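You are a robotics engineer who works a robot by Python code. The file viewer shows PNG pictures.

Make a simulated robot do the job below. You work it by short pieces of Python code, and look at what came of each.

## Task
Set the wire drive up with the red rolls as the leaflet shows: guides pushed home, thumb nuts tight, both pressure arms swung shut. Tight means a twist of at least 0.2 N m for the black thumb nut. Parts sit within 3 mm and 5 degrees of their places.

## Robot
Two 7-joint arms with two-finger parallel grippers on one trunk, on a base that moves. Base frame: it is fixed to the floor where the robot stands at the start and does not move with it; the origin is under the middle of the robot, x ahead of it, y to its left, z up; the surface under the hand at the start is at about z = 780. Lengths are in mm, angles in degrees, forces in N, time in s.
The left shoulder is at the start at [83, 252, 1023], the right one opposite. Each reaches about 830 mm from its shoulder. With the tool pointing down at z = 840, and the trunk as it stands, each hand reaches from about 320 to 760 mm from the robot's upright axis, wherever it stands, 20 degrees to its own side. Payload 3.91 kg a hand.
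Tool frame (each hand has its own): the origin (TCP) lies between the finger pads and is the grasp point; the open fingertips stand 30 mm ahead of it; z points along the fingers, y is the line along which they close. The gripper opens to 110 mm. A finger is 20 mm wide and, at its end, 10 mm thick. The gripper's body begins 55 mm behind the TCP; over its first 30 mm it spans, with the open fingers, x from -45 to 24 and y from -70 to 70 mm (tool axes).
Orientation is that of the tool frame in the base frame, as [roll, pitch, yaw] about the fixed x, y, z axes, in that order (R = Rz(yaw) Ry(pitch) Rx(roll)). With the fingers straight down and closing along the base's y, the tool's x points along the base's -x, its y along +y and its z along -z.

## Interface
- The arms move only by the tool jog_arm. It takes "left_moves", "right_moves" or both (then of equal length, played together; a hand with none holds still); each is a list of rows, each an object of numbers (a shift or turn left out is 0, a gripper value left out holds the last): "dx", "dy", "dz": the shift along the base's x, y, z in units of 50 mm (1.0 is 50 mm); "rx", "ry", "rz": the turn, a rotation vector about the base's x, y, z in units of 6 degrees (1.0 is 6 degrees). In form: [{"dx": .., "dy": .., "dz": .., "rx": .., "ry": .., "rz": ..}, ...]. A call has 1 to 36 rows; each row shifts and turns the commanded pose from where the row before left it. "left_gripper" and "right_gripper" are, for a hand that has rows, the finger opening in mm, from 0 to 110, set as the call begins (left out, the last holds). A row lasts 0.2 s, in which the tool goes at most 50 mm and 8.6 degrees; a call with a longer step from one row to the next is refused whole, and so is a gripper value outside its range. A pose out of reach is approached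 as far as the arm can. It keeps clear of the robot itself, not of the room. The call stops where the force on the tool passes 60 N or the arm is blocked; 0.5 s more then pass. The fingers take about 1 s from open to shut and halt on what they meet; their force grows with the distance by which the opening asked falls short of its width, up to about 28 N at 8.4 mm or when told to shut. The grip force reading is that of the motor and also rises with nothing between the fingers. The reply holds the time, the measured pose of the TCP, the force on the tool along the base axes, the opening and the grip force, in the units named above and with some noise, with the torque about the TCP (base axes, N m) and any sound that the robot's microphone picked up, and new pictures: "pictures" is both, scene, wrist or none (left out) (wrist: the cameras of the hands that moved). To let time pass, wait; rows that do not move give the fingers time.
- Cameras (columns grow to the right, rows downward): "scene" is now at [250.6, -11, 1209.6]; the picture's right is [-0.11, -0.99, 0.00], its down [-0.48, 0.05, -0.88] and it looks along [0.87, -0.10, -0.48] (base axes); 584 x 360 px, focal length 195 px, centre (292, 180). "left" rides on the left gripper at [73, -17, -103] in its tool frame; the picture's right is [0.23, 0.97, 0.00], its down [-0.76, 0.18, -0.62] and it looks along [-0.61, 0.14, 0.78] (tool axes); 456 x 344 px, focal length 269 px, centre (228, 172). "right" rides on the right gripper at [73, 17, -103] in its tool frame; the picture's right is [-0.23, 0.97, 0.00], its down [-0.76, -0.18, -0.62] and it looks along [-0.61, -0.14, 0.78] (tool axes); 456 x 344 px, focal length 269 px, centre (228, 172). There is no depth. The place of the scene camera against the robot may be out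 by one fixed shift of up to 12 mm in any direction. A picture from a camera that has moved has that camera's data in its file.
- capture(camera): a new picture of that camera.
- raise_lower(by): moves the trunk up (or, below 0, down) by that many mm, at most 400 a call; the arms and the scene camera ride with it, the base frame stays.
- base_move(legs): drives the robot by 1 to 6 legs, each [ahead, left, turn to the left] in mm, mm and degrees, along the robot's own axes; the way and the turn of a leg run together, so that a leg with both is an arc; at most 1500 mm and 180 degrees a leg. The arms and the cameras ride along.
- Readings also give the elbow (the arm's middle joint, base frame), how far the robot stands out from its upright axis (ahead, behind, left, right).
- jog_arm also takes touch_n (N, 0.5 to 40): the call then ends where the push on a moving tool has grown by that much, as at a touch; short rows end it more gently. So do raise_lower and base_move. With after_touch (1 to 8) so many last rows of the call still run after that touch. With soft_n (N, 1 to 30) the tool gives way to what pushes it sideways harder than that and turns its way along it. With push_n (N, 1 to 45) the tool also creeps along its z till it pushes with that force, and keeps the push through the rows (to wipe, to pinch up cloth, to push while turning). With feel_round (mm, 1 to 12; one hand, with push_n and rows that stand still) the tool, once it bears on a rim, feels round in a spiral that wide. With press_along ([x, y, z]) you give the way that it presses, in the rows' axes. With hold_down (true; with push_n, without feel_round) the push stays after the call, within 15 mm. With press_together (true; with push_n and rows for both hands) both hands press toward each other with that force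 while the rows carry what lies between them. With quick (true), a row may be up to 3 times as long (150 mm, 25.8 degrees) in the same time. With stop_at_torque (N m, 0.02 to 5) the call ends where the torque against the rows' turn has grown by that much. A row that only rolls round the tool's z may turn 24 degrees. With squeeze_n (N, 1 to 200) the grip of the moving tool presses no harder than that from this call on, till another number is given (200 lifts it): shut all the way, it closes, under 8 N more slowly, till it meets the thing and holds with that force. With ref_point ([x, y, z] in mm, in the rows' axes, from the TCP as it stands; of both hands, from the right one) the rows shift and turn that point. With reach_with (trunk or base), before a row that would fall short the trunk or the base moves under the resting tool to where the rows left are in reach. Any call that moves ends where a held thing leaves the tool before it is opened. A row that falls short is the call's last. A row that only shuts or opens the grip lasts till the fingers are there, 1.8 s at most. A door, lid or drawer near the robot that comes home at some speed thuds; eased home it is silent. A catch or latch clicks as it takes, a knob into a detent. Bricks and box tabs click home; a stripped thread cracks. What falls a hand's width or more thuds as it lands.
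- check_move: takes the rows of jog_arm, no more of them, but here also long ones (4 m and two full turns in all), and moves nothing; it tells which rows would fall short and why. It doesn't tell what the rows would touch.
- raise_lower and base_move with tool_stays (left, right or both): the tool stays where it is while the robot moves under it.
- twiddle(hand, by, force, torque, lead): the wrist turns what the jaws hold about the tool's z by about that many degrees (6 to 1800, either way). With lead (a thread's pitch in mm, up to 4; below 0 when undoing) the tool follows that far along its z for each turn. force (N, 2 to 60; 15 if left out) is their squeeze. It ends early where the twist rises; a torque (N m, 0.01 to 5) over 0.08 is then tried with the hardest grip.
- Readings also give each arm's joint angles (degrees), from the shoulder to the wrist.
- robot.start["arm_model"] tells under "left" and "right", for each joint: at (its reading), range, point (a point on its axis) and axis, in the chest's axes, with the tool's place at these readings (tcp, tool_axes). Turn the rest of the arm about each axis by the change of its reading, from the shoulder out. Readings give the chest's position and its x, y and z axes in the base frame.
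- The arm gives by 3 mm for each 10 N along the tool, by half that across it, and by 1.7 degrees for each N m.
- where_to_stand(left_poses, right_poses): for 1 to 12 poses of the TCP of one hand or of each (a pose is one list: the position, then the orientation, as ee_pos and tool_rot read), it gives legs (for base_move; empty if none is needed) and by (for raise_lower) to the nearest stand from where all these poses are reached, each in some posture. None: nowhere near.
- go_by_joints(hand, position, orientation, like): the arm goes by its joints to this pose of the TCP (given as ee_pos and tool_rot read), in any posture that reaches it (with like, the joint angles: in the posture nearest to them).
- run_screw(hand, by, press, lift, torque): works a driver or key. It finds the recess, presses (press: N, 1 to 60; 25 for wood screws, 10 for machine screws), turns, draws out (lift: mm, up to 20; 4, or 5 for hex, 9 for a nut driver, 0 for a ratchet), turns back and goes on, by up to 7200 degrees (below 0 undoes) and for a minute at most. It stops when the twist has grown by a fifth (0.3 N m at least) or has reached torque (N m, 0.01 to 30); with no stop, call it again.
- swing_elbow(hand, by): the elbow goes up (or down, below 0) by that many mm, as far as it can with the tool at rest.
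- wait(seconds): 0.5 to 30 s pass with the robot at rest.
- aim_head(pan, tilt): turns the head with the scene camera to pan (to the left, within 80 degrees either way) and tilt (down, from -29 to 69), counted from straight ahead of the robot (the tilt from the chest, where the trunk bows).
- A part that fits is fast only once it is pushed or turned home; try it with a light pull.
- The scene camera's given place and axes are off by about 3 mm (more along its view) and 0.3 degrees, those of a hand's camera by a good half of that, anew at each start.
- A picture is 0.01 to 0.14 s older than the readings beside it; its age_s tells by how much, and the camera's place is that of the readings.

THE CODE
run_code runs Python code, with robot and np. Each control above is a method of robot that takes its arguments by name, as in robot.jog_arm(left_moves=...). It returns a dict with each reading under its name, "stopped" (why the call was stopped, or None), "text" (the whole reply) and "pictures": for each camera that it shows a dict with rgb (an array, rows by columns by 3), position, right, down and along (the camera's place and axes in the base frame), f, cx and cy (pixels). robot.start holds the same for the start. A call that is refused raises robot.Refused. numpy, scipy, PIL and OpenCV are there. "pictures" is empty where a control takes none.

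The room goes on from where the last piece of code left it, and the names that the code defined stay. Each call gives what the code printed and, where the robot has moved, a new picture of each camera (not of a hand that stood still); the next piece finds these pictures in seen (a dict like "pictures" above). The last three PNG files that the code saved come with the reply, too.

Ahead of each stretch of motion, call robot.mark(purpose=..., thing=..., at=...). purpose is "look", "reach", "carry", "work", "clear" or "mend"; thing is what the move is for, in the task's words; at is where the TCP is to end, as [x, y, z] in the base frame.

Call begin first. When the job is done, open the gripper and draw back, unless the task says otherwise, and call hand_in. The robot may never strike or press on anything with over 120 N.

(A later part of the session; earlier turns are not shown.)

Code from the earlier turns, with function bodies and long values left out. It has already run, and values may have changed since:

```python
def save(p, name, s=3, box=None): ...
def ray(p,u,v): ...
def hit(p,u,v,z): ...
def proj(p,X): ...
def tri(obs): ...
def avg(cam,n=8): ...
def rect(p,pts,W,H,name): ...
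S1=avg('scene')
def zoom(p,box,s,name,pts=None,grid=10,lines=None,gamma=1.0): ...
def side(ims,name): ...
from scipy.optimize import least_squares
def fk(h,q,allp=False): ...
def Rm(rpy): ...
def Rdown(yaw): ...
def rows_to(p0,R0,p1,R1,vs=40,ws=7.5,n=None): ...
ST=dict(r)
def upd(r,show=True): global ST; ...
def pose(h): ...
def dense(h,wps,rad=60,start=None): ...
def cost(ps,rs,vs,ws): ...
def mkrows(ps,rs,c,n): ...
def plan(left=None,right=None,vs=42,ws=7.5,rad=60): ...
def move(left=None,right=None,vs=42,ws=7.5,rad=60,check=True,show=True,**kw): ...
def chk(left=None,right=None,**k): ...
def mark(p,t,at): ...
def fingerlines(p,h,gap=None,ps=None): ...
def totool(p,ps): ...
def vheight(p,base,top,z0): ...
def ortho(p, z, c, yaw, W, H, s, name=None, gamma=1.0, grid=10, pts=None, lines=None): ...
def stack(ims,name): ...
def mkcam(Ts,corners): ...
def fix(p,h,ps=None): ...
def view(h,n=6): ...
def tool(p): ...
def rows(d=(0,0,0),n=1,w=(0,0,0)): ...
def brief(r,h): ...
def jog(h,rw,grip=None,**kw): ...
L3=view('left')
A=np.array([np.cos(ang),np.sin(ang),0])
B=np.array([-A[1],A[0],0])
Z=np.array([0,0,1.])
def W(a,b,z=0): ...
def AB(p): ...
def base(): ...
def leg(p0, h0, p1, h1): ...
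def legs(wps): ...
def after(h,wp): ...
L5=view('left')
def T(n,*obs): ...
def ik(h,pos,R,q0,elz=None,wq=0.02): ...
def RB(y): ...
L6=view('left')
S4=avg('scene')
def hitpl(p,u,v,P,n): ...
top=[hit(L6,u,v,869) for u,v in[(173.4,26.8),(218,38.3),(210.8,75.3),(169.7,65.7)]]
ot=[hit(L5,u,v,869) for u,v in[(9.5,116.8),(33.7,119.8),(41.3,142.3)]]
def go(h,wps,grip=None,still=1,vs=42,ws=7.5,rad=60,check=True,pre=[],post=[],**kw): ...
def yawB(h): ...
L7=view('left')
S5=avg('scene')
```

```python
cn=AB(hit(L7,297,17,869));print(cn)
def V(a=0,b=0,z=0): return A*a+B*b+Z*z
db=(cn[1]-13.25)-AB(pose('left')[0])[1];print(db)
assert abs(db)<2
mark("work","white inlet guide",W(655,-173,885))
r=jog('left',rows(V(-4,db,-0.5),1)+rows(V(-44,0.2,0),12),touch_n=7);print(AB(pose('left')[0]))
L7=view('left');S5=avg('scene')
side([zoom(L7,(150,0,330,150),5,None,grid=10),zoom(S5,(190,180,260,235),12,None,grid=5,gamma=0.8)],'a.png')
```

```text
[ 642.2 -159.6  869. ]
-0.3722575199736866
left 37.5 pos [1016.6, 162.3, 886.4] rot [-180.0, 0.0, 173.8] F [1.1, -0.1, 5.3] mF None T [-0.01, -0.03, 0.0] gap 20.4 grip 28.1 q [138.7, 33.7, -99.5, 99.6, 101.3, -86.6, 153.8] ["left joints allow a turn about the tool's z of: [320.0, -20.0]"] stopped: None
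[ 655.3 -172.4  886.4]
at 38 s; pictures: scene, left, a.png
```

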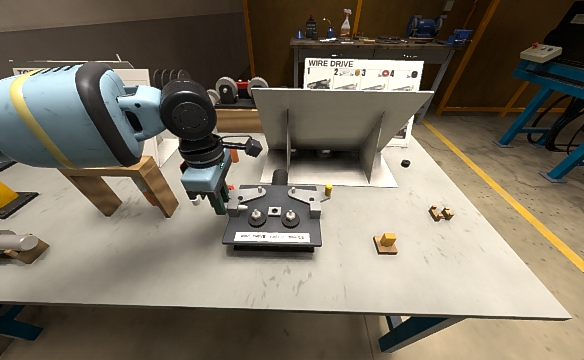

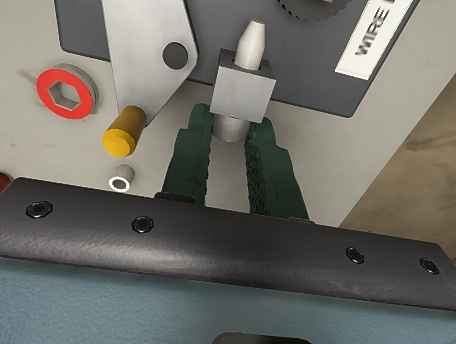

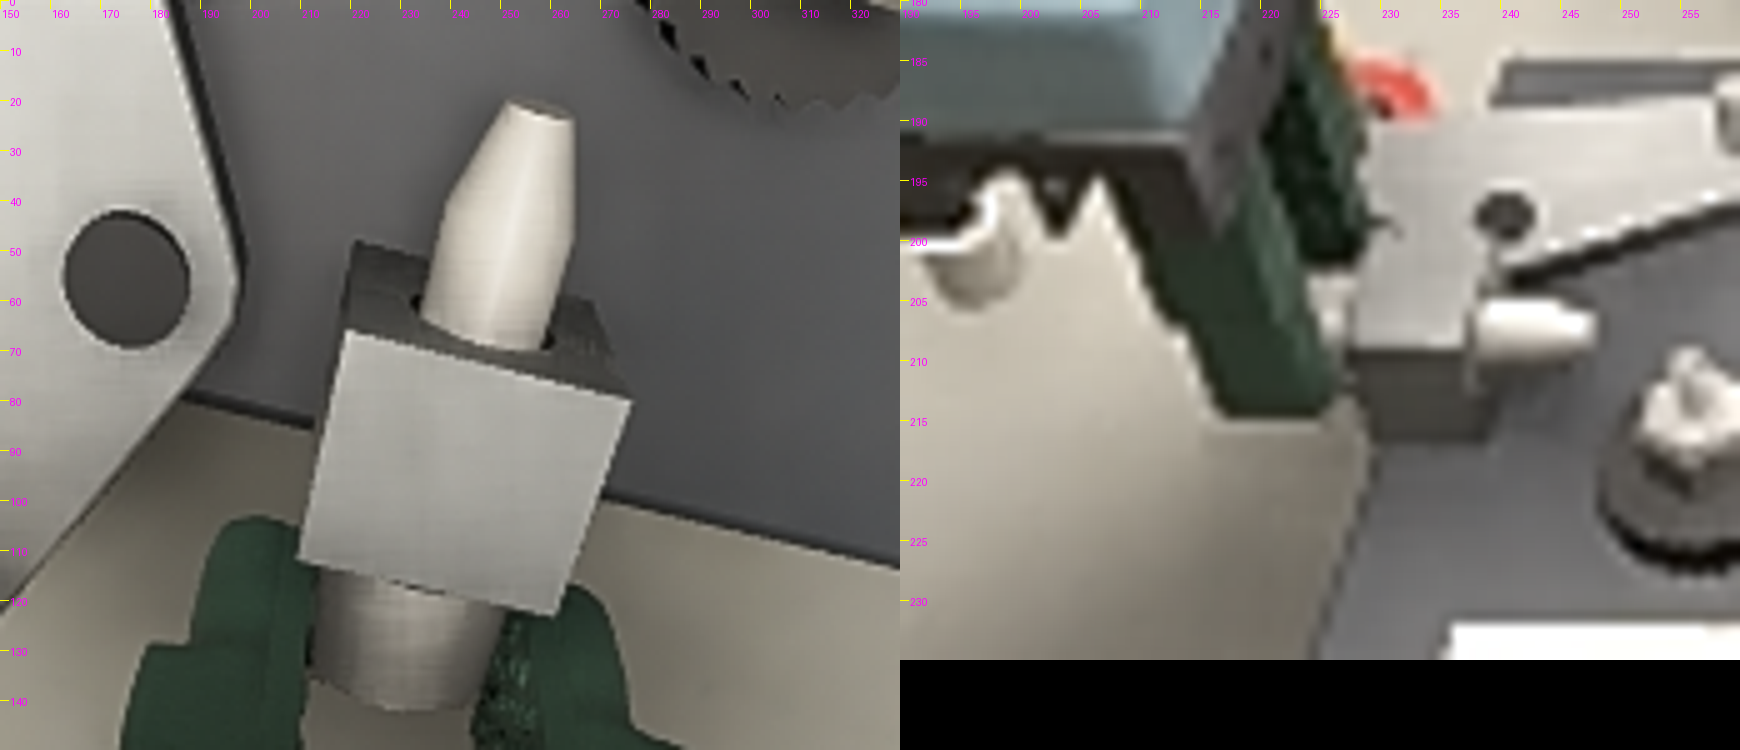

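```python
def FB(r,h):
    f=np.array(r.get(h+'_mean force') or r[h+'_contact_force']);return np.array([f@A,f@B,f[2]])
r=jog('left',rows(V(-1,0,1.3),1)+rows(V(-2.8,0,0),3)+rows(n=3));print(AB(pose('left')[0]),FB(r,'left'))
L8=view('left')
side([zoom(L7,(190,10,300,150),6,None,grid=10),zoom(L8,(190,10,300,150),6,None,grid=10)],'a.png')
```

```text
left 39.0 pos [1015.2, 161.5, 886.4] rot [179.9, 0.6, 173.8] F [8.4, -0.8, 0.9] mF [6.94, -0.63, 1.78] T [-0.03, -0.23, -0.06] gap 20.4 grip 28.2 q [139.7, 33.0, -100.8, 99.3, 101.9, -86.2, 154.0] ["left joints allow a turn about the tool's z of: [320.0, -20.0]"] stopped: None
[ 654.  -173.3  886.4] [7.  0.1 1.8]
at 39 s; pictures: scene, a.png
```

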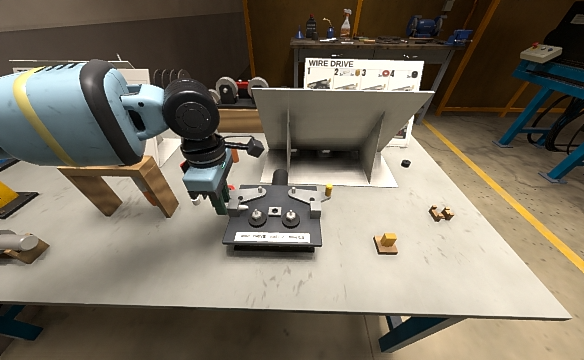

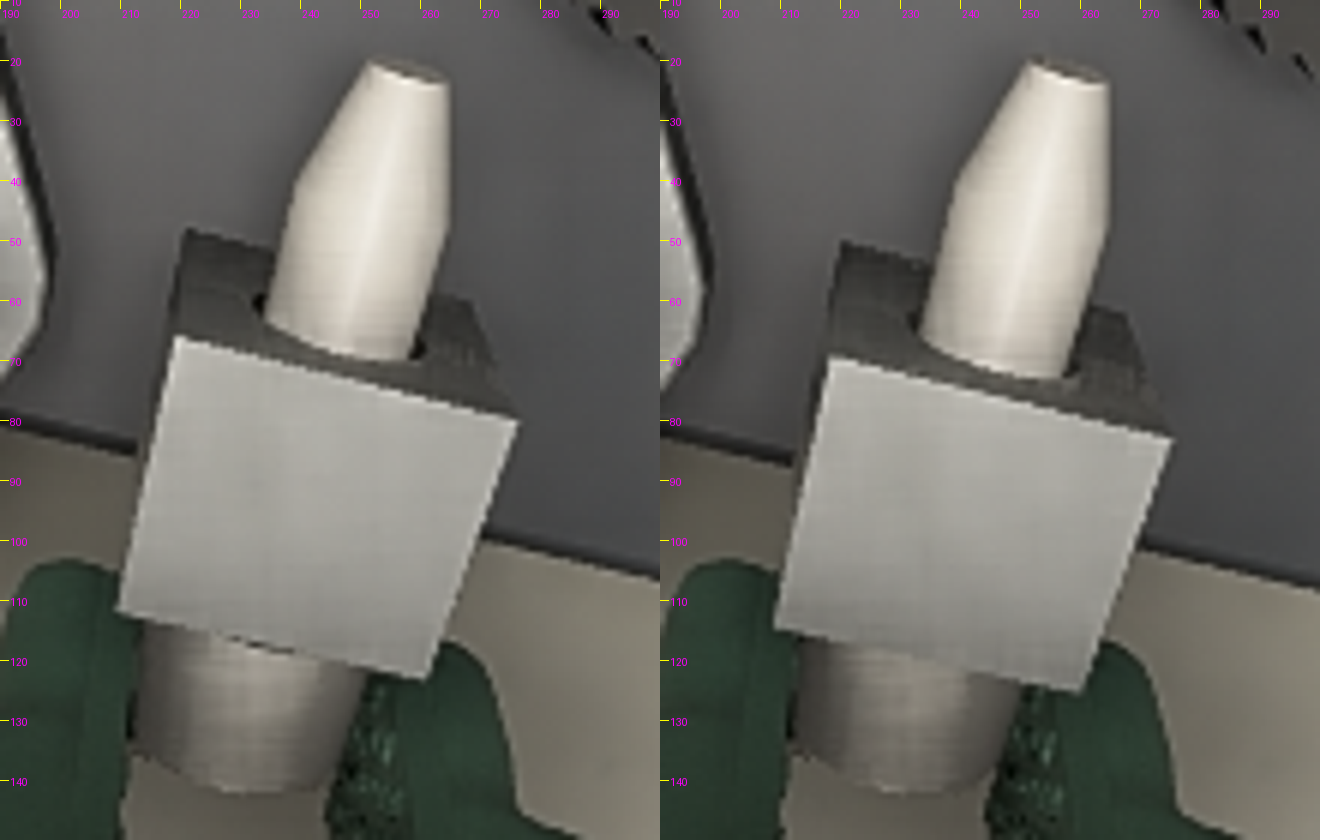

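```python
r=jog('left',rows(V(-3,0,0),2)+rows(n=3));print(AB(pose('left')[0]),FB(r,'left'))
L9=view('left')
r=jog('left',rows(V(6.2,0,0),3)+rows(n=3));print(AB(pose('left')[0]),FB(r,'left'))
L10=view('left')
side([zoom(p,(190,10,300,150),5,None,grid=10) for p in(L8,L9,L10)],'a.png')
```

```text
left 40.1 pos [1014.9, 161.5, 886.4] rot [179.9, 1.0, 173.8] F [11.3, -0.2, 2.4] mF [10.98, -1.05, 2.26] T [-0.03, -0.4, -0.05] gap 20.4 grip 28.5 q [139.7, 32.7, -100.8, 99.1, 101.9, -86.5, 154.1] ["left joints allow a turn about the tool's z of: [320.0, -20.0]"] stopped: None
[ 653.7 -173.4  886.4] [11.   0.2  2.3]
left 41.4 pos [1015.6, 161.5, 886.3] rot [179.9, 0.0, 173.7] F [-0.1, -1.1, 0.4] mF [0.98, -0.51, 0.34] T [0.03, -0.05, -0.02] gap 20.4 grip 28.4 q [139.5, 33.5, -100.5, 99.5, 101.9, -85.9, 153.8] ["left joints allow a turn about the tool's z of: [320.0, -20.0]"] stopped: None
[ 654.4 -173.3  886.3] [ 1.  -0.4  0.3]
at 41 s; pictures: scene, a.png
```

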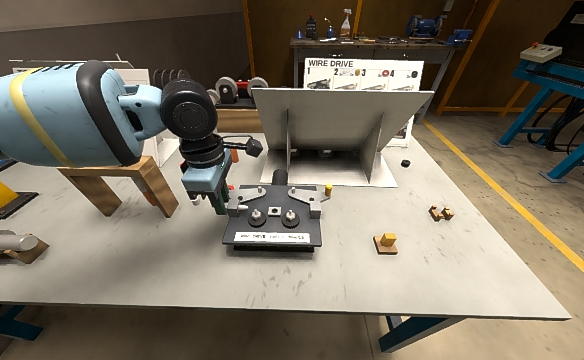

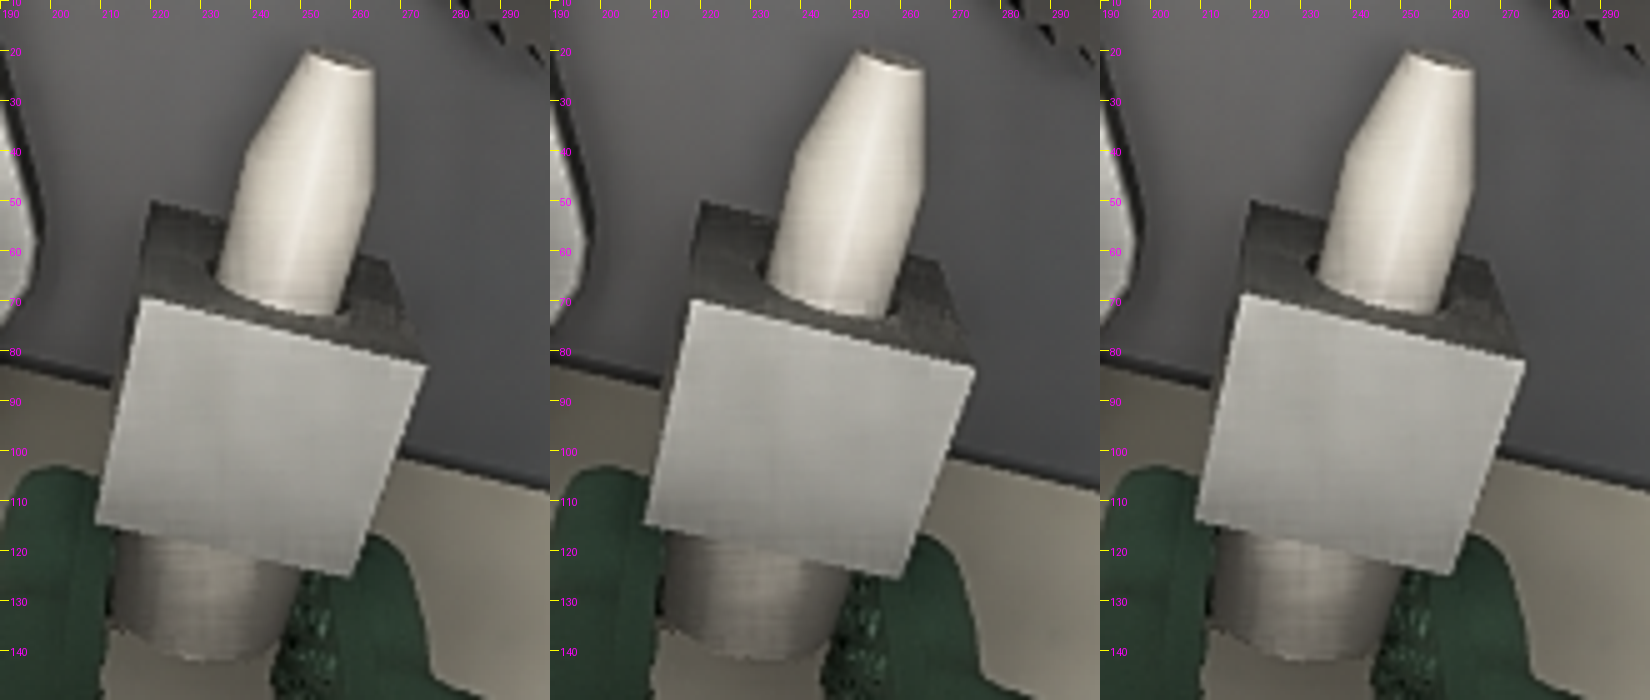

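```python
r=jog('left',rows(V(2.2,0,0),2)+rows(n=3));print(AB(pose('left')[0]),FB(r,'left'))
L11=view('left')
side([zoom(p,(190,10,300,150),5,None,grid=10) for p in(L10,L11)],'a.png')
```

```text
left 42.5 pos [1017.9, 161.0, 886.9] rot [179.9, -0.1, 173.7] F [-1.3, 0.3, 3.2] mF [-1.03, -0.35, 2.35] T [0.0, 0.08, -0.01] gap 20.4 grip 28.5 q [139.4, 33.9, -100.4, 99.7, 101.8, -85.8, 153.6] ["left joints allow a turn about the tool's z of: [320.0, -20.0]"] stopped: None
[ 656.7 -173.5  886.9] [-1.  -0.5  2.4]
at 43 s; pictures: scene, a.png
```

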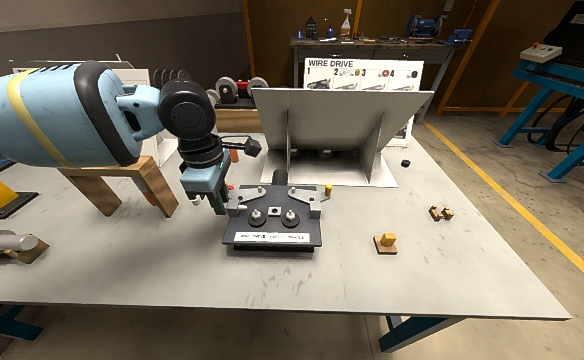

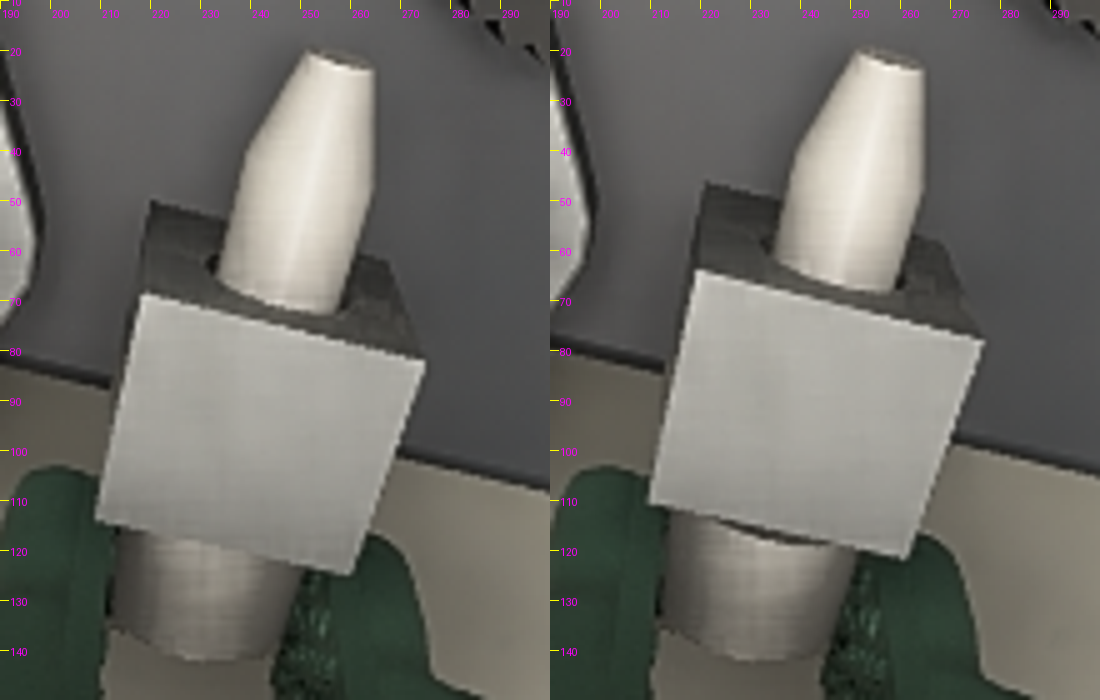

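```python
print([hit(tool(L9),u,v,17) for u,v in[(208.7,114.7),(260.5,125.3),(218.3,69.7),(275,83)]])
mark("work","white inlet guide",W(654,-173,887))
r=jog('left',rows(V(5,0,1.0),1)+rows(V(38,0,0),4)+rows(V(-30,0,0),4)+rows(V(-12,0,0),3)+rows(n=3));print(AB(pose('left')[0]),FB(r,'left'))
if np.linalg.norm(FB(r,'left'))<6:
    r=jog('left',rows(V(-17,0,0),8)+rows(n=3));print(AB(pose('left')[0]),FB(r,'left'))
L12=view('left')
side([zoom(p,(190,10,300,150),5,None,grid=10) for p in(L9,L12)],'a.png')
```

```text
[array([ 10.9, -13.2,  17. ]), array([11.1, 13.4, 17. ]), array([ 33.2, -13. ,  17. ]), array([33.3, 13.3, 17. ])]
left 45.6 pos [1018.7, 163.3, 886.4] rot [179.9, 0.0, 173.7] F [-0.6, 0.5, -0.2] mF [0.23, 0.0, 0.24] T [-0.01, 0.04, 0.01] gap 20.2 grip 28.3 q [139.2, 34.1, -100.2, 99.7, 101.7, -86.1, 153.4] ["left joints allow a turn about the tool's z of: [320.0, -20.0]"] stopped: None
[ 657.2 -171.2  886.4] [0.2 0.  0.2]
left 47.9 pos [1013.6, 161.6, 887.9] rot [179.9, 1.6, 173.7] F [27.3, -0.2, 3.0] mF [27.1, -0.51, 3.46] T [0.03, -0.63, -0.24] gap 20.2 grip 28.0 q [139.2, 31.9, -100.3, 98.6, 101.4, -87.6, 154.4] ["left joints allow a turn about the tool's z of: [320.0, -20.0]"] stopped: None
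[ 652.4 -173.4  887.9] [27.   2.4  3.5]
at 48 s; pictures: scene, right, left, a.png
```

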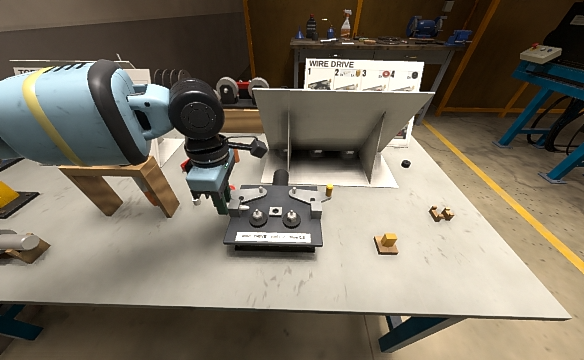

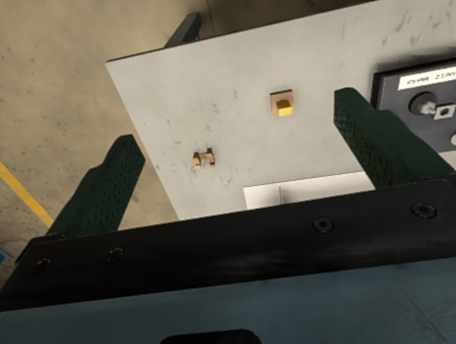

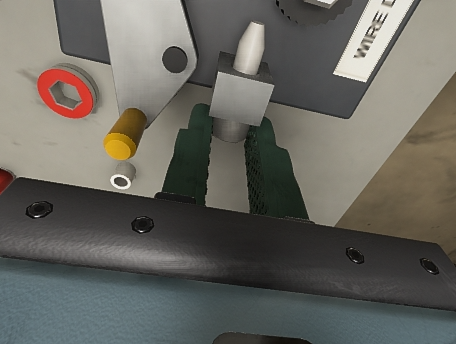

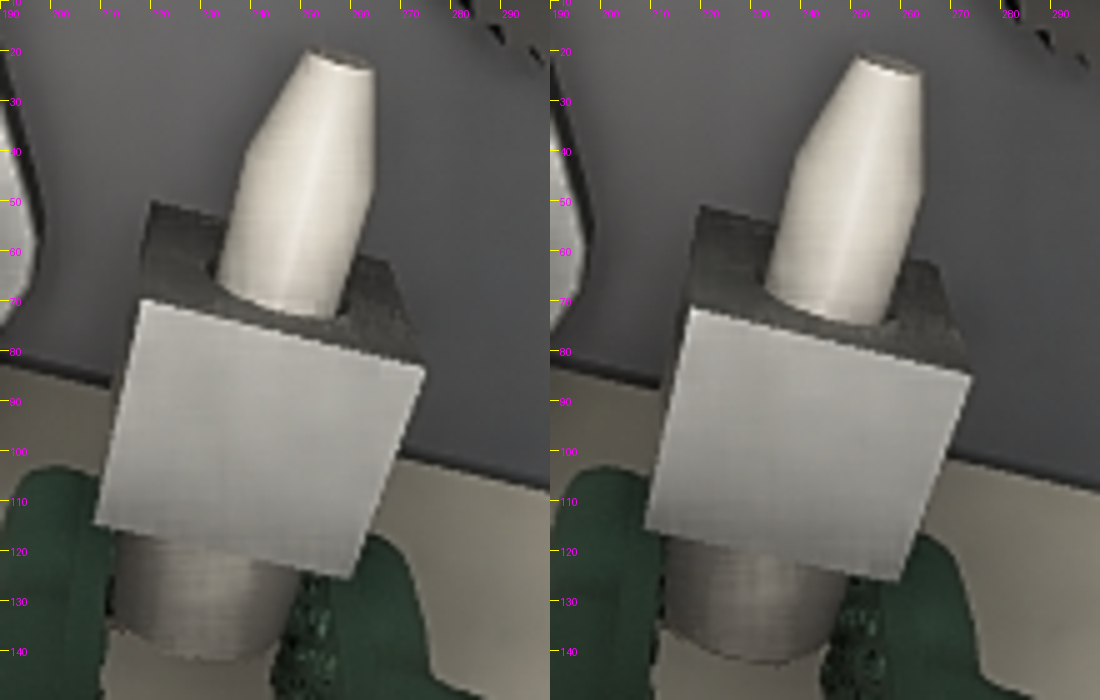

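```python
r=jog('left',rows(V(16.3,0,0),5)+rows(n=3));print(AB(pose('left')[0]),FB(r,'left'))
L13=view('left')
side([zoom(p,(190,10,300,150),5,None,grid=10) for p in(L12,L13)],'a.png')
```

```text
left 49.6 pos [1017.4, 160.8, 886.6] rot [-180.0, 0.1, 173.7] F [0.7, -0.1, 0.2] mF [-0.14, -0.11, -0.38] T [0.0, 0.04, -0.03] gap 20.1 grip 28.3 q [138.8, 33.9, -99.7, 99.7, 101.4, -86.5, 153.6] ["left joints allow a turn about the tool's z of: [320.0, -20.0]"] stopped: None
[ 656.2 -173.8  886.6] [-0.1 -0.1 -0.4]
at 50 s; pictures: scene, left, a.png
```

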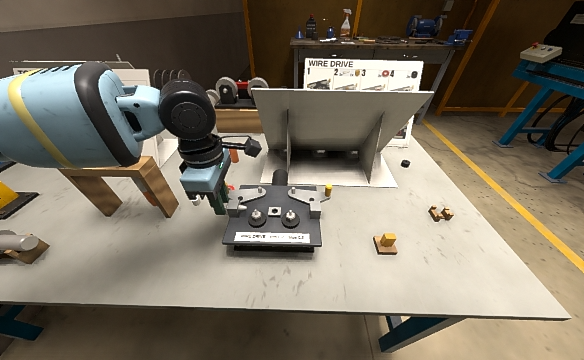

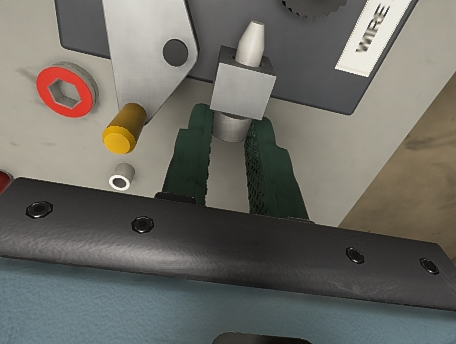

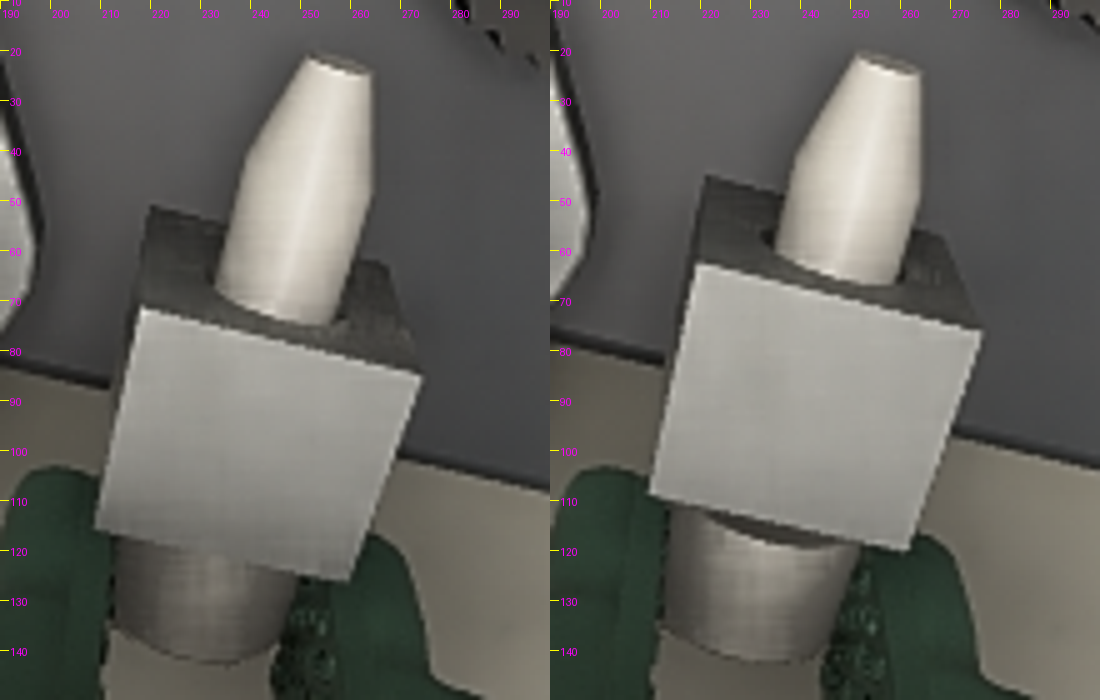

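```python
r=jog('left',rows(V(-4.6,0.3,0),3)+rows(n=2));print(AB(pose('left')[0]),FB(r,'left'))
L14=view('left');print([hit(tool(L14),u,v,17) for u,v in[(208.7,114.7)]])
side([zoom(p,(190,10,300,150),5,None,grid=10) for p in(L8,L14)],'a.png')
```

```text
left 50.7 pos [1014.5, 161.6, 887.1] rot [-179.9, 0.1, 173.7] F [2.0, 0.4, 0.1] mF [2.1, -0.66, 0.15] T [-0.02, -0.11, 0.0] gap 20.1 grip 28.1 q [138.7, 33.3, -99.6, 99.3, 101.4, -86.6, 154.0] ["left joints allow a turn about the tool's z of: [320.0, -20.0]"] stopped: None
[ 653.3 -173.3  887.1] [ 2.2 -0.4  0.1]
[array([ 10.9, -13.2,  17. ])]
at 51 s; pictures: scene, left, a.png
```

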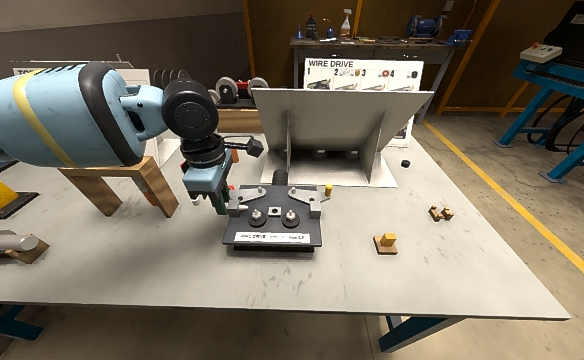

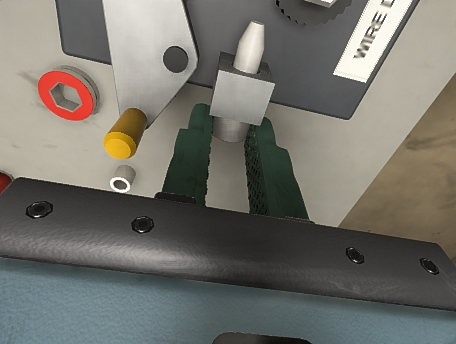

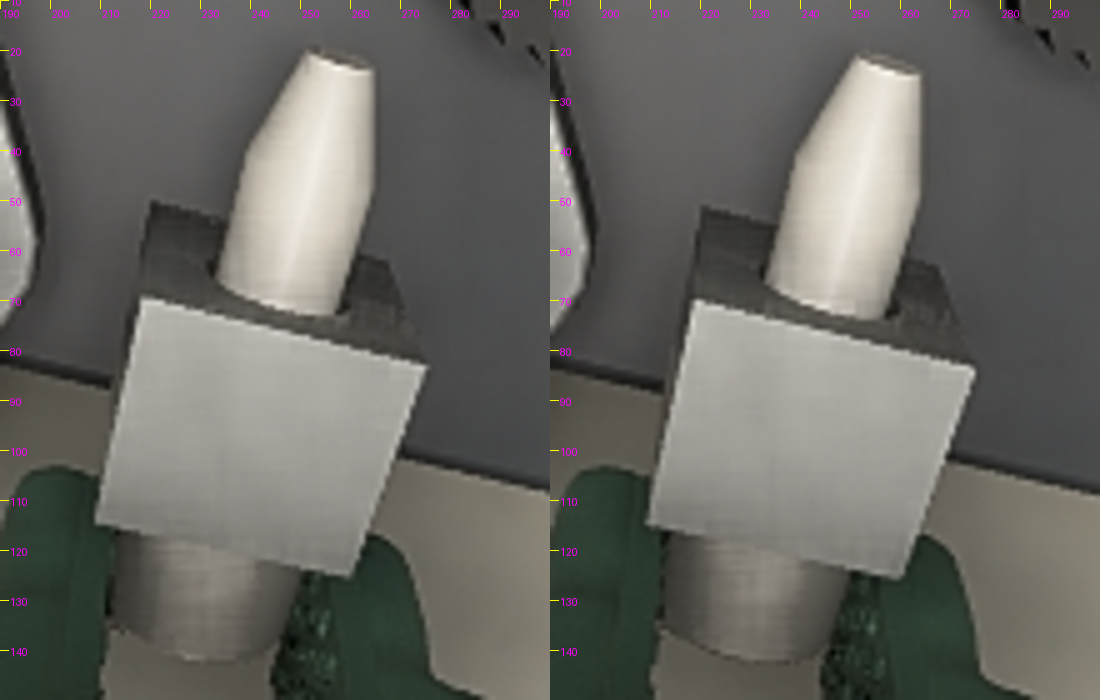

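```python
T('handle',(S1,570/3,340/3),(S4,111,135))
T('stand top corner',(S1,560/3,390/3),(S4,137,171))
print(AB(ST['left_elbow']))
print(ik('left',W(693,-294,813),RB(-102),np.array(ST['left_joint angles'])))
mark("clear","white inlet guide",W(665,-185,945))
r=jog('left',rows(n=2),grip=36)
L15=view('left')
mark("reach","red roll",W(693,-294,900))
r=go('left',[(W(657,-173,945),RB(-2)),(W(693,-270,950),RB(-85)),(W(693,-294,905),RB(-102.4))],rad=25)
L16=view('left');S6=avg('scene')
side([zoom(L15,(190,10,300,150),5,None,grid=10),zoom(S6,(190,170,290,240),10,None,grid=10)],'a.png')
zoom(L16,(0,0,456,250),3,'b.png',grid=20);print(AB(ST['left_elbow']))
```

```text
handle [ 858.9 -223.   995.9] [[0.0, -0.7], [1.0, 1.5]]
stand top corner [ 829.5 -197.5  930.2] [[0.0, -0.0], [0.0, 0.0]]
[ 916.1  -10.4 1087.6]
(array([127.7,  24.3, -99.9,  65.8,  96.2, -83.4,  28.2]), np.float64(0.0), array([ 867.5,  -41.4, 1035.2]))
left 51.5 pos [1013.3, 161.5, 887.1] rot [-179.9, 0.1, 173.7] F [-0.3, -0.6, 0.3] mF [0.68, -0.04, 0.23] T [0.03, -0.01, -0.01] gap 36.0 grip 0.1 q [138.7, 33.2, -99.6, 99.3, 101.4, -86.6, 154.0] ["left joints allow a turn about the tool's z of: [320.0, -20.0]"] stopped: None
left 55.2 pos [1040.9, 37.6, 903.9] rot [-179.8, -0.3, 71.4] F [0.4, -0.1, -1.0] mF None T [0.0, 0.0, -0.01] gap 36.0 grip 0.0 q [133.0, 23.9, -92.3, 64.2, 96.7, -94.6, 27.4] ["left joints allow a turn about the tool's z of: [200.0, -140.0]"] stopped: None
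  AB [ 693.  -293.7  903.9] yaw -102.4
[ 864.1  -39.3 1067.8]
at 55 s; pictures: scene, left, a.png, b.png
```

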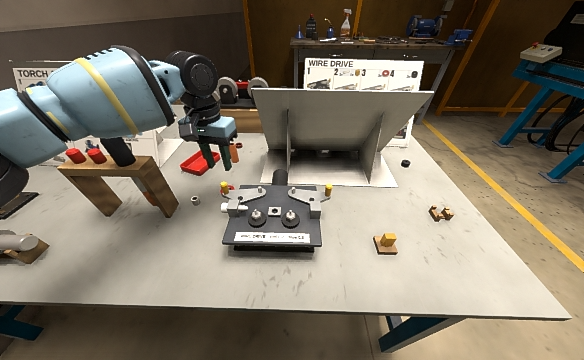

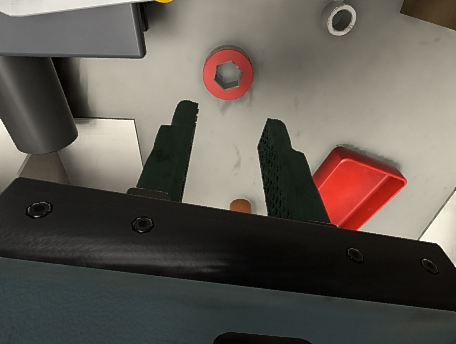

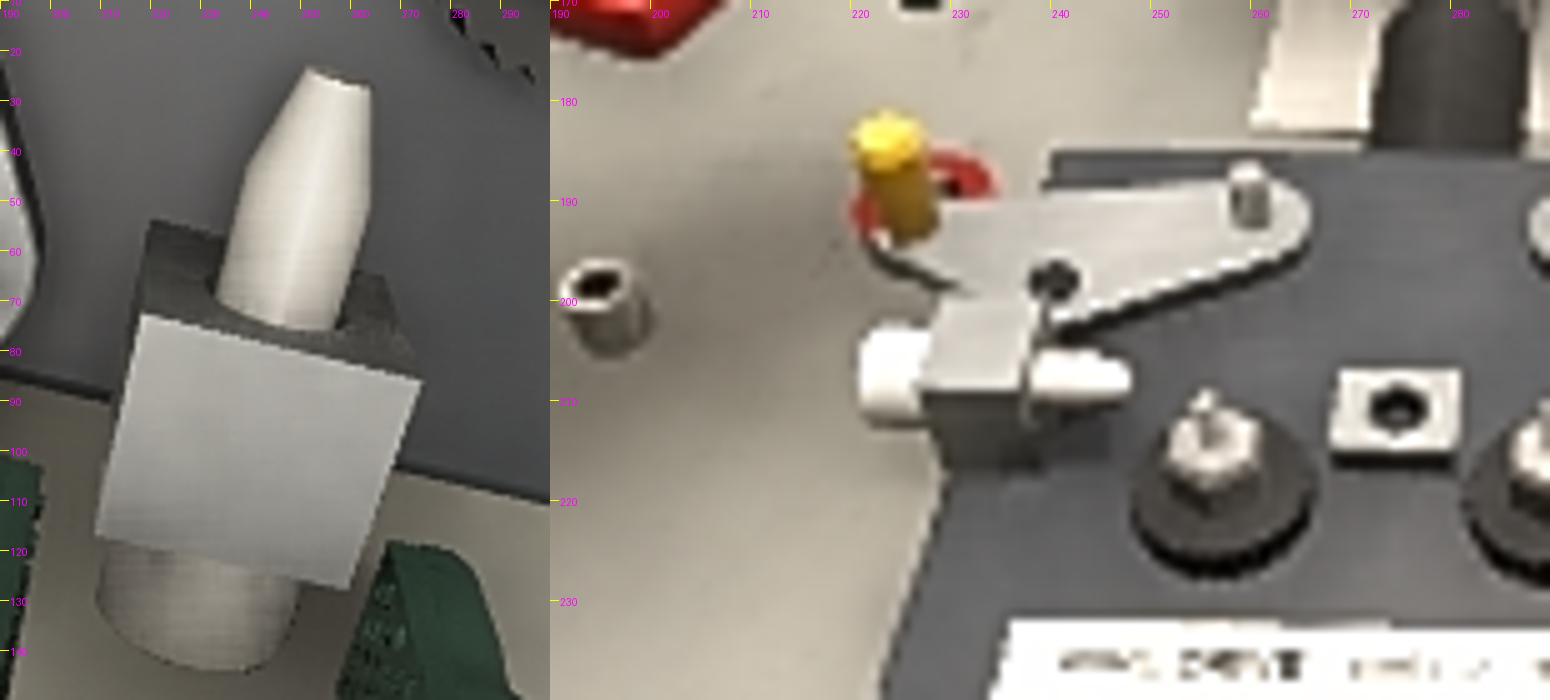

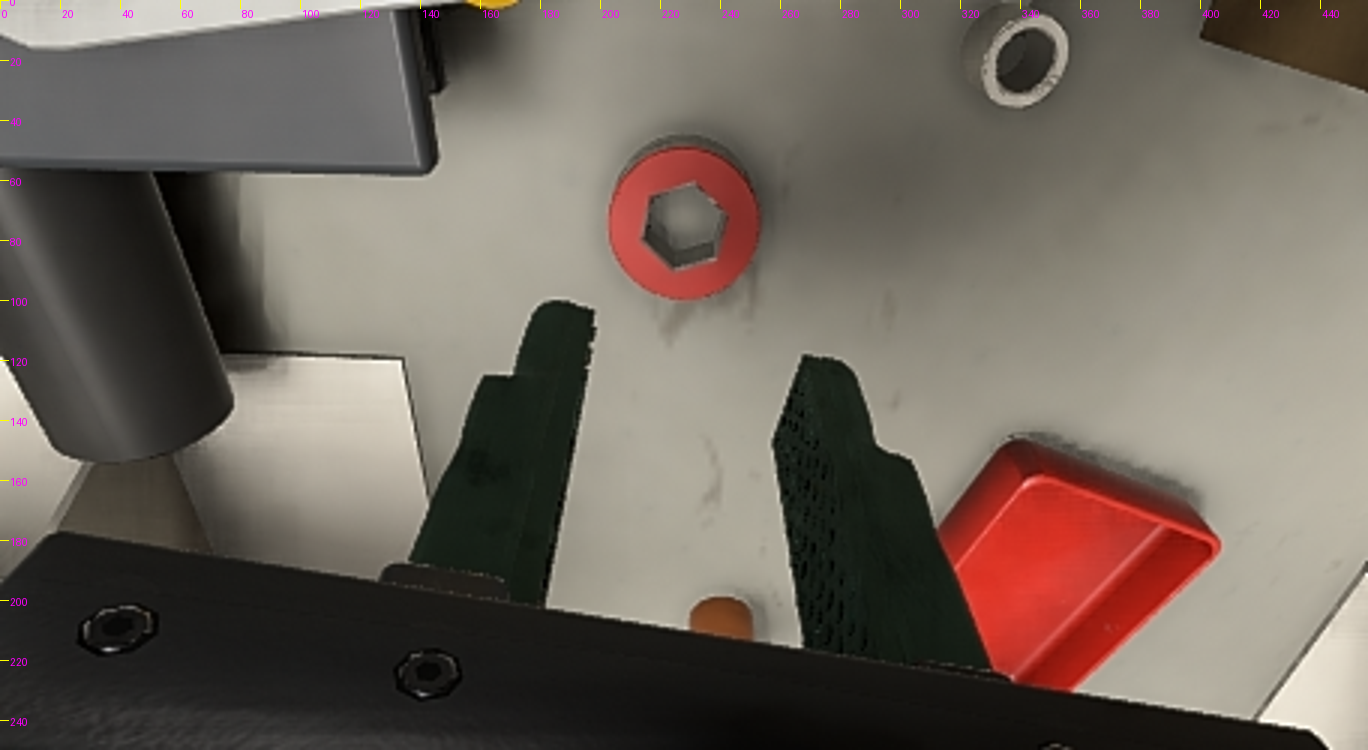

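```python
from scipy import ndimage as ndi
def sample(img,uv): return ndi.map_coordinates(img,[uv[...,1]-.5,uv[...,0]-.5],order=1,mode='nearest')
def redness(p): a=np.array(p['rgb'],float);return a[...,0]-0.5*(a[...,1]+a[...,2])
def edges(p,img,c,z,r0,r1,sign,n=120,amask=None):
    th=np.linspace(0,2*np.pi,n,endpoint=False);rr=np.arange(r0,r1,0.05)
    if amask is not None: th=th[amask(np.degrees(th))]
    P=np.stack([c[0]+np.outer(np.cos(th),rr),c[1]+np.outer(np.sin(th),rr),np.full((len(th),len(rr)),z)],-1)
    v=ndi.gaussian_filter1d(sample(img,proj(p,P)),8,axis=1,order=1)*sign
    i=v.argmax(1);return P[np.arange(len(th)),i,:2],v.max(1)
def fitcirc(pts):
    s=least_squares(lambda x:np.linalg.norm(pts-x[:2],axis=1)-x[2],np.r_[pts.mean(0),15],loss='soft_l1',f_scale=0.2);return s.x,np.median(abs(s.fun))
def fithex(pts,c):
    def f(x):
        an=np.radians(x[3]+30+60*np.arange(6));return ((pts-x[:2])@np.array([np.cos(an),np.sin(an)])).max(1)-x[2]
    s=min((least_squares(f,np.r_[c,10,a],loss='soft_l1',f_scale=0.2) for a in(0,20,40)),key=lambda s:s.cost);return s.x,np.median(abs(s.fun))
def fitroll(p,c,z,world=True):
    img=redness(p);c=np.array(c[:2],float)
    for it in range(3):
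        pts,w=edges(p,img,c,z,14,28,-1);x,e=fitcirc(pts[w>0.4*np.median(w)]);c=x[:2]
    pts,w=edges(p,img,c,z,7,16,1);hx,e2=fithex(pts,c)
    if world: print('z',z,'circle',AB([*x[:2],z]),'R %.2f e %.2f'%(x[2],e),'hex',AB([*hx[:2],z]),'AF %.2f vertex(bench) %.1f e %.2f'%(2*hx[2],(hx[3]+6.25)%60,e2))
    else: print('z',z,'circle',np.round(x,2).tolist(),'e %.2f'%e,'hex',np.round(hx[:3],2).tolist(),'vertex(tool) %.1f e %.2f'%(hx[3]%60,e2))
    return x,hx
for z in(793,795):
    for p in(L6,L15,L16): fitroll(p,W(693,-294),z)
q,e,el=ik('left',W(693,-294,813),RB(-102),np.array(ST['left_joint angles']))
C=np.array(ST['chest axes']).T;cp=np.array(ST['chest position']);pts=[AB(C@x+cp) for x in fk('left',q,True)[2]];print(pts)
def segd(P,a,b): t=np.clip((P-a)@(b-a)/((b-a)@(b-a)),0,1);return np.linalg.norm(P-a-t*(b-a))
print(segd(np.array([859,-223,996]),pts[4],pts[5]),segd(np.array([829,-197,930]),pts[4],pts[5]))
pts=[C@x+cp for x in fk('left',ST['left_joint angles'],True)[2]]
zoom(S6,(0,30,300,240),4,'a.png',lines=[proj(S6,np.array(pts[3:]))],pts=[proj(S6,pts[4]+(pts[5]-pts[4])*t+Z*s) for t in(.3,.5,.7) for s in(-55,55)],grid=20)
```

```text
z 793 circle [ 693.  -293.6  793. ] R 20.03 e 0.07 hex [ 693.3 -293.8  793. ] AF 21.54 vertex(bench) 17.7 e 0.08
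z 793 circle [ 692.2 -293.8  793. ] R 20.03 e 0.03 hex [ 692.6 -294.1  793. ] AF 21.55 vertex(bench) 17.6 e 0.06
z 793 circle [ 691.8 -292.7  793. ] R 20.00 e 0.05 hex [ 691.8 -292.9  793. ] AF 21.29 vertex(bench) 17.4 e 0.06
z 795 circle [ 692.1 -292.6  795. ] R 19.87 e 0.07 hex [ 692.4 -292.8  795. ] AF 21.37 vertex(bench) 17.8 e 0.09
z 795 circle [ 691.1 -292.8  795. ] R 19.82 e 0.03 hex [ 691.4 -293.   795. ] AF 21.32 vertex(bench) 17.6 e 0.05
z 795 circle [ 691.8 -292.   795. ] R 19.81 e 0.06 hex [ 691.8 -292.2  795. ] AF 21.09 vertex(bench) 17.4 e 0.06
[array([ 683.5,  271.4, 1022.4]), array([ 753.5,  272.3, 1022.4]), array([ 796.2,  182. , 1023.5]), array([ 869. ,  -41.2, 1023.7]), array([ 828.2, -135.4, 1018. ]), array([ 693. , -294. , 1003.1]), array([ 693. , -294.1,  948.1])]
82.39070003647201 93.68608735736434
at 55 s; pictures: a.png
```

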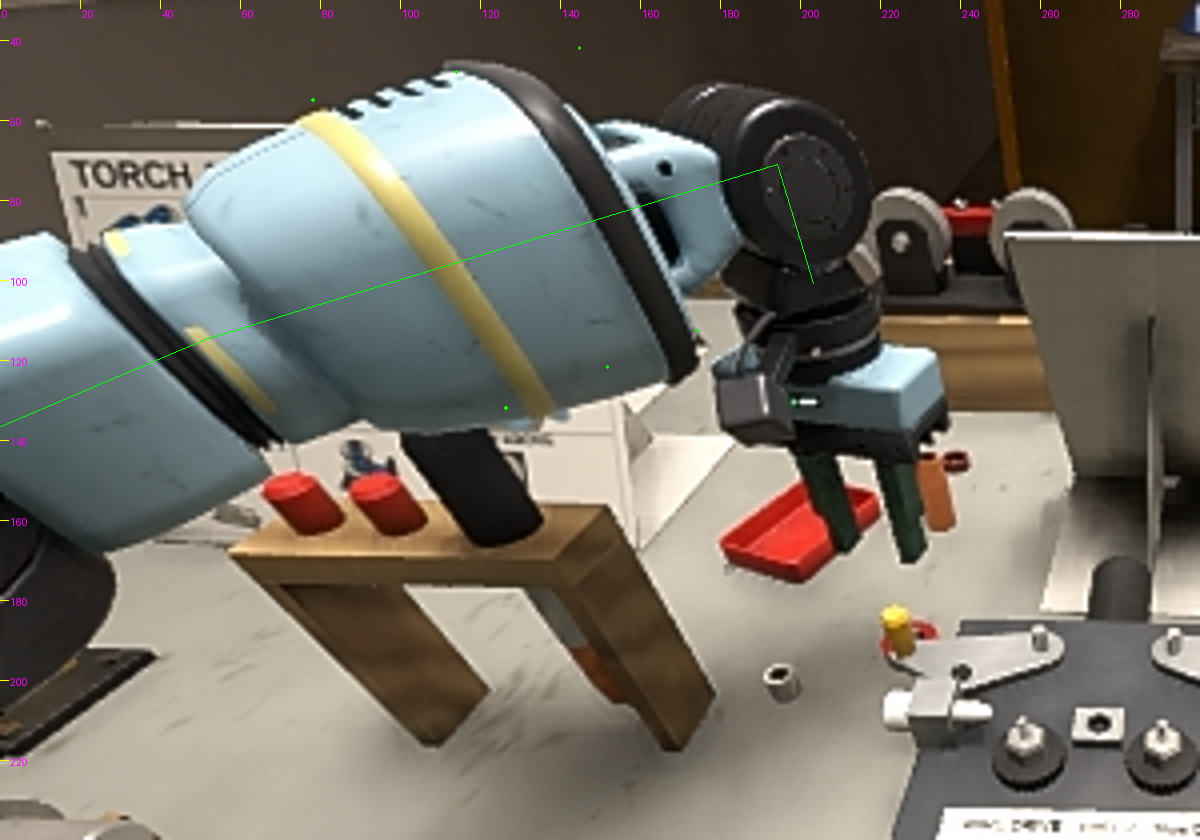

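```python
def armpts(h):
    C=np.array(ST['chest axes']).T;cp=np.array(ST['chest position']);return [AB(C@x+cp) for x in fk(h,ST[h+'_joint angles'],True)[2]]
mark("reach","red roll",W(692,-293,813))
r=brief(robot.swing_elbow(hand='left',by=90),'left');print(AB(ST['left_elbow']))
r=go('left',[(W(691.8,-292.7,845),RB(-102.4))],grip=54,vs=25)
pts=armpts('left');print(pts[3],segd(np.array([859,-223,996]),pts[4],pts[5]))
L17=view('left');x,hx=fitroll(L17,W(692,-293),793)
```

```text
left 56.9 pos [1040.6, 38.3, 905.2] rot [180.0, -0.2, 71.6] F [0.2, -0.3, 0.3] mF None T [-0.01, 0.0, 0.04] gap 36.0 grip 0.1 q [152.9, 15.7, -134.2, 64.0, 131.7, -74.6, 18.4] [] stopped: None
[ 829.8  -23.1 1160.2]
left 58.3 pos [1040.1, 38.3, 844.6] rot [179.9, 0.2, 71.1] F [-0.2, 1.1, 0.0] mF None T [-0.01, -0.02, -0.01] gap 54.4 grip 0.1 q [144.2, 19.3, -126.2, 66.5, 119.8, -72.4, 23.2] ["left joints allow a turn about the tool's z of: [200.0, -150.0]"] stopped: None
  AB [ 692.1 -293.1  844.6] yaw -102.7
[ 844.8  -35.7 1112.7] 126.06061384025448
z 793 circle [ 692.  -292.5  793. ] R 20.07 e 0.08 hex [ 692.  -292.9  793. ] AF 21.56 vertex(bench) 17.5 e 0.04
at 58 s; pictures: scene, left
```

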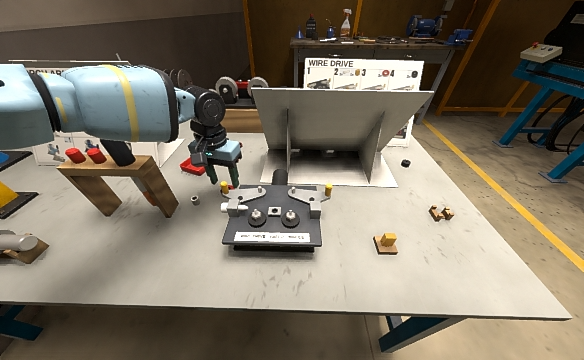

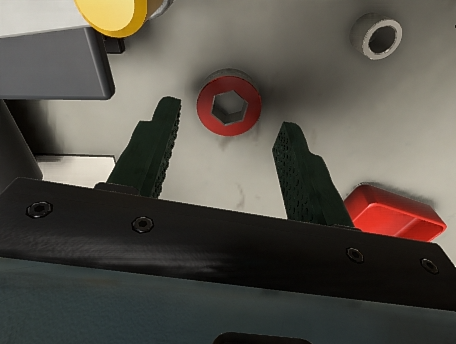

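```python
r=go('left',[(W(692,-292.5,813),RB(-102.5))],vs=12,still=0)
pts=armpts('left');print(pts[3],segd(np.array([859,-223,996]),pts[4],pts[5]))
r=jog('left',rows(n=3),grip=0)
L18=view('left');fitroll(L18,W(692,-293),793);fitroll(tool(L18),(0,0),20,False)
zoom(L18,(150,70,320,200),6,'a.png',gamma=0.7)
```

```text
left 59.4 pos [1040.3, 40.7, 813.1] rot [179.9, 0.2, 71.1] F [-0.3, 0.6, -0.3] mF None T [0.0, -0.04, 0.02] gap 54.4 grip 0.1 q [139.7, 20.3, -123.4, 66.9, 115.1, -71.1, 24.8] ["left joints allow a turn about the tool's z of: [200.0, -150.0]"] stopped: None
  AB [ 692.1 -290.7  813.1] yaw -102.7
[ 849.7  -40.1 1089.9] 107.4639783497425
left 60.3 pos [1040.2, 40.9, 813.3] rot [179.9, 0.2, 71.1] F [0.1, 0.0, 0.3] mF [-0.08, 0.16, 0.17] T [0.03, 0.04, 0.02] gap 38.8 grip 27.9 q [139.7, 20.3, -123.3, 66.9, 115.1, -71.2, 24.8] ["left joints allow a turn about the tool's z of: [200.0, -150.0]"] stopped: None
z 793 circle [ 691.8 -291.4  793. ] R 20.02 e 0.12 hex [ 691.9 -291.8  793. ] AF 21.77 vertex(bench) 17.4 e 0.08
z 20 circle [-0.65, 0.02, 19.96] e 0.10 hex [-1.0, 0.19, 10.84] vertex(tool) 60.0 e 0.08
at 60 s; pictures: scene, left, a.png
```

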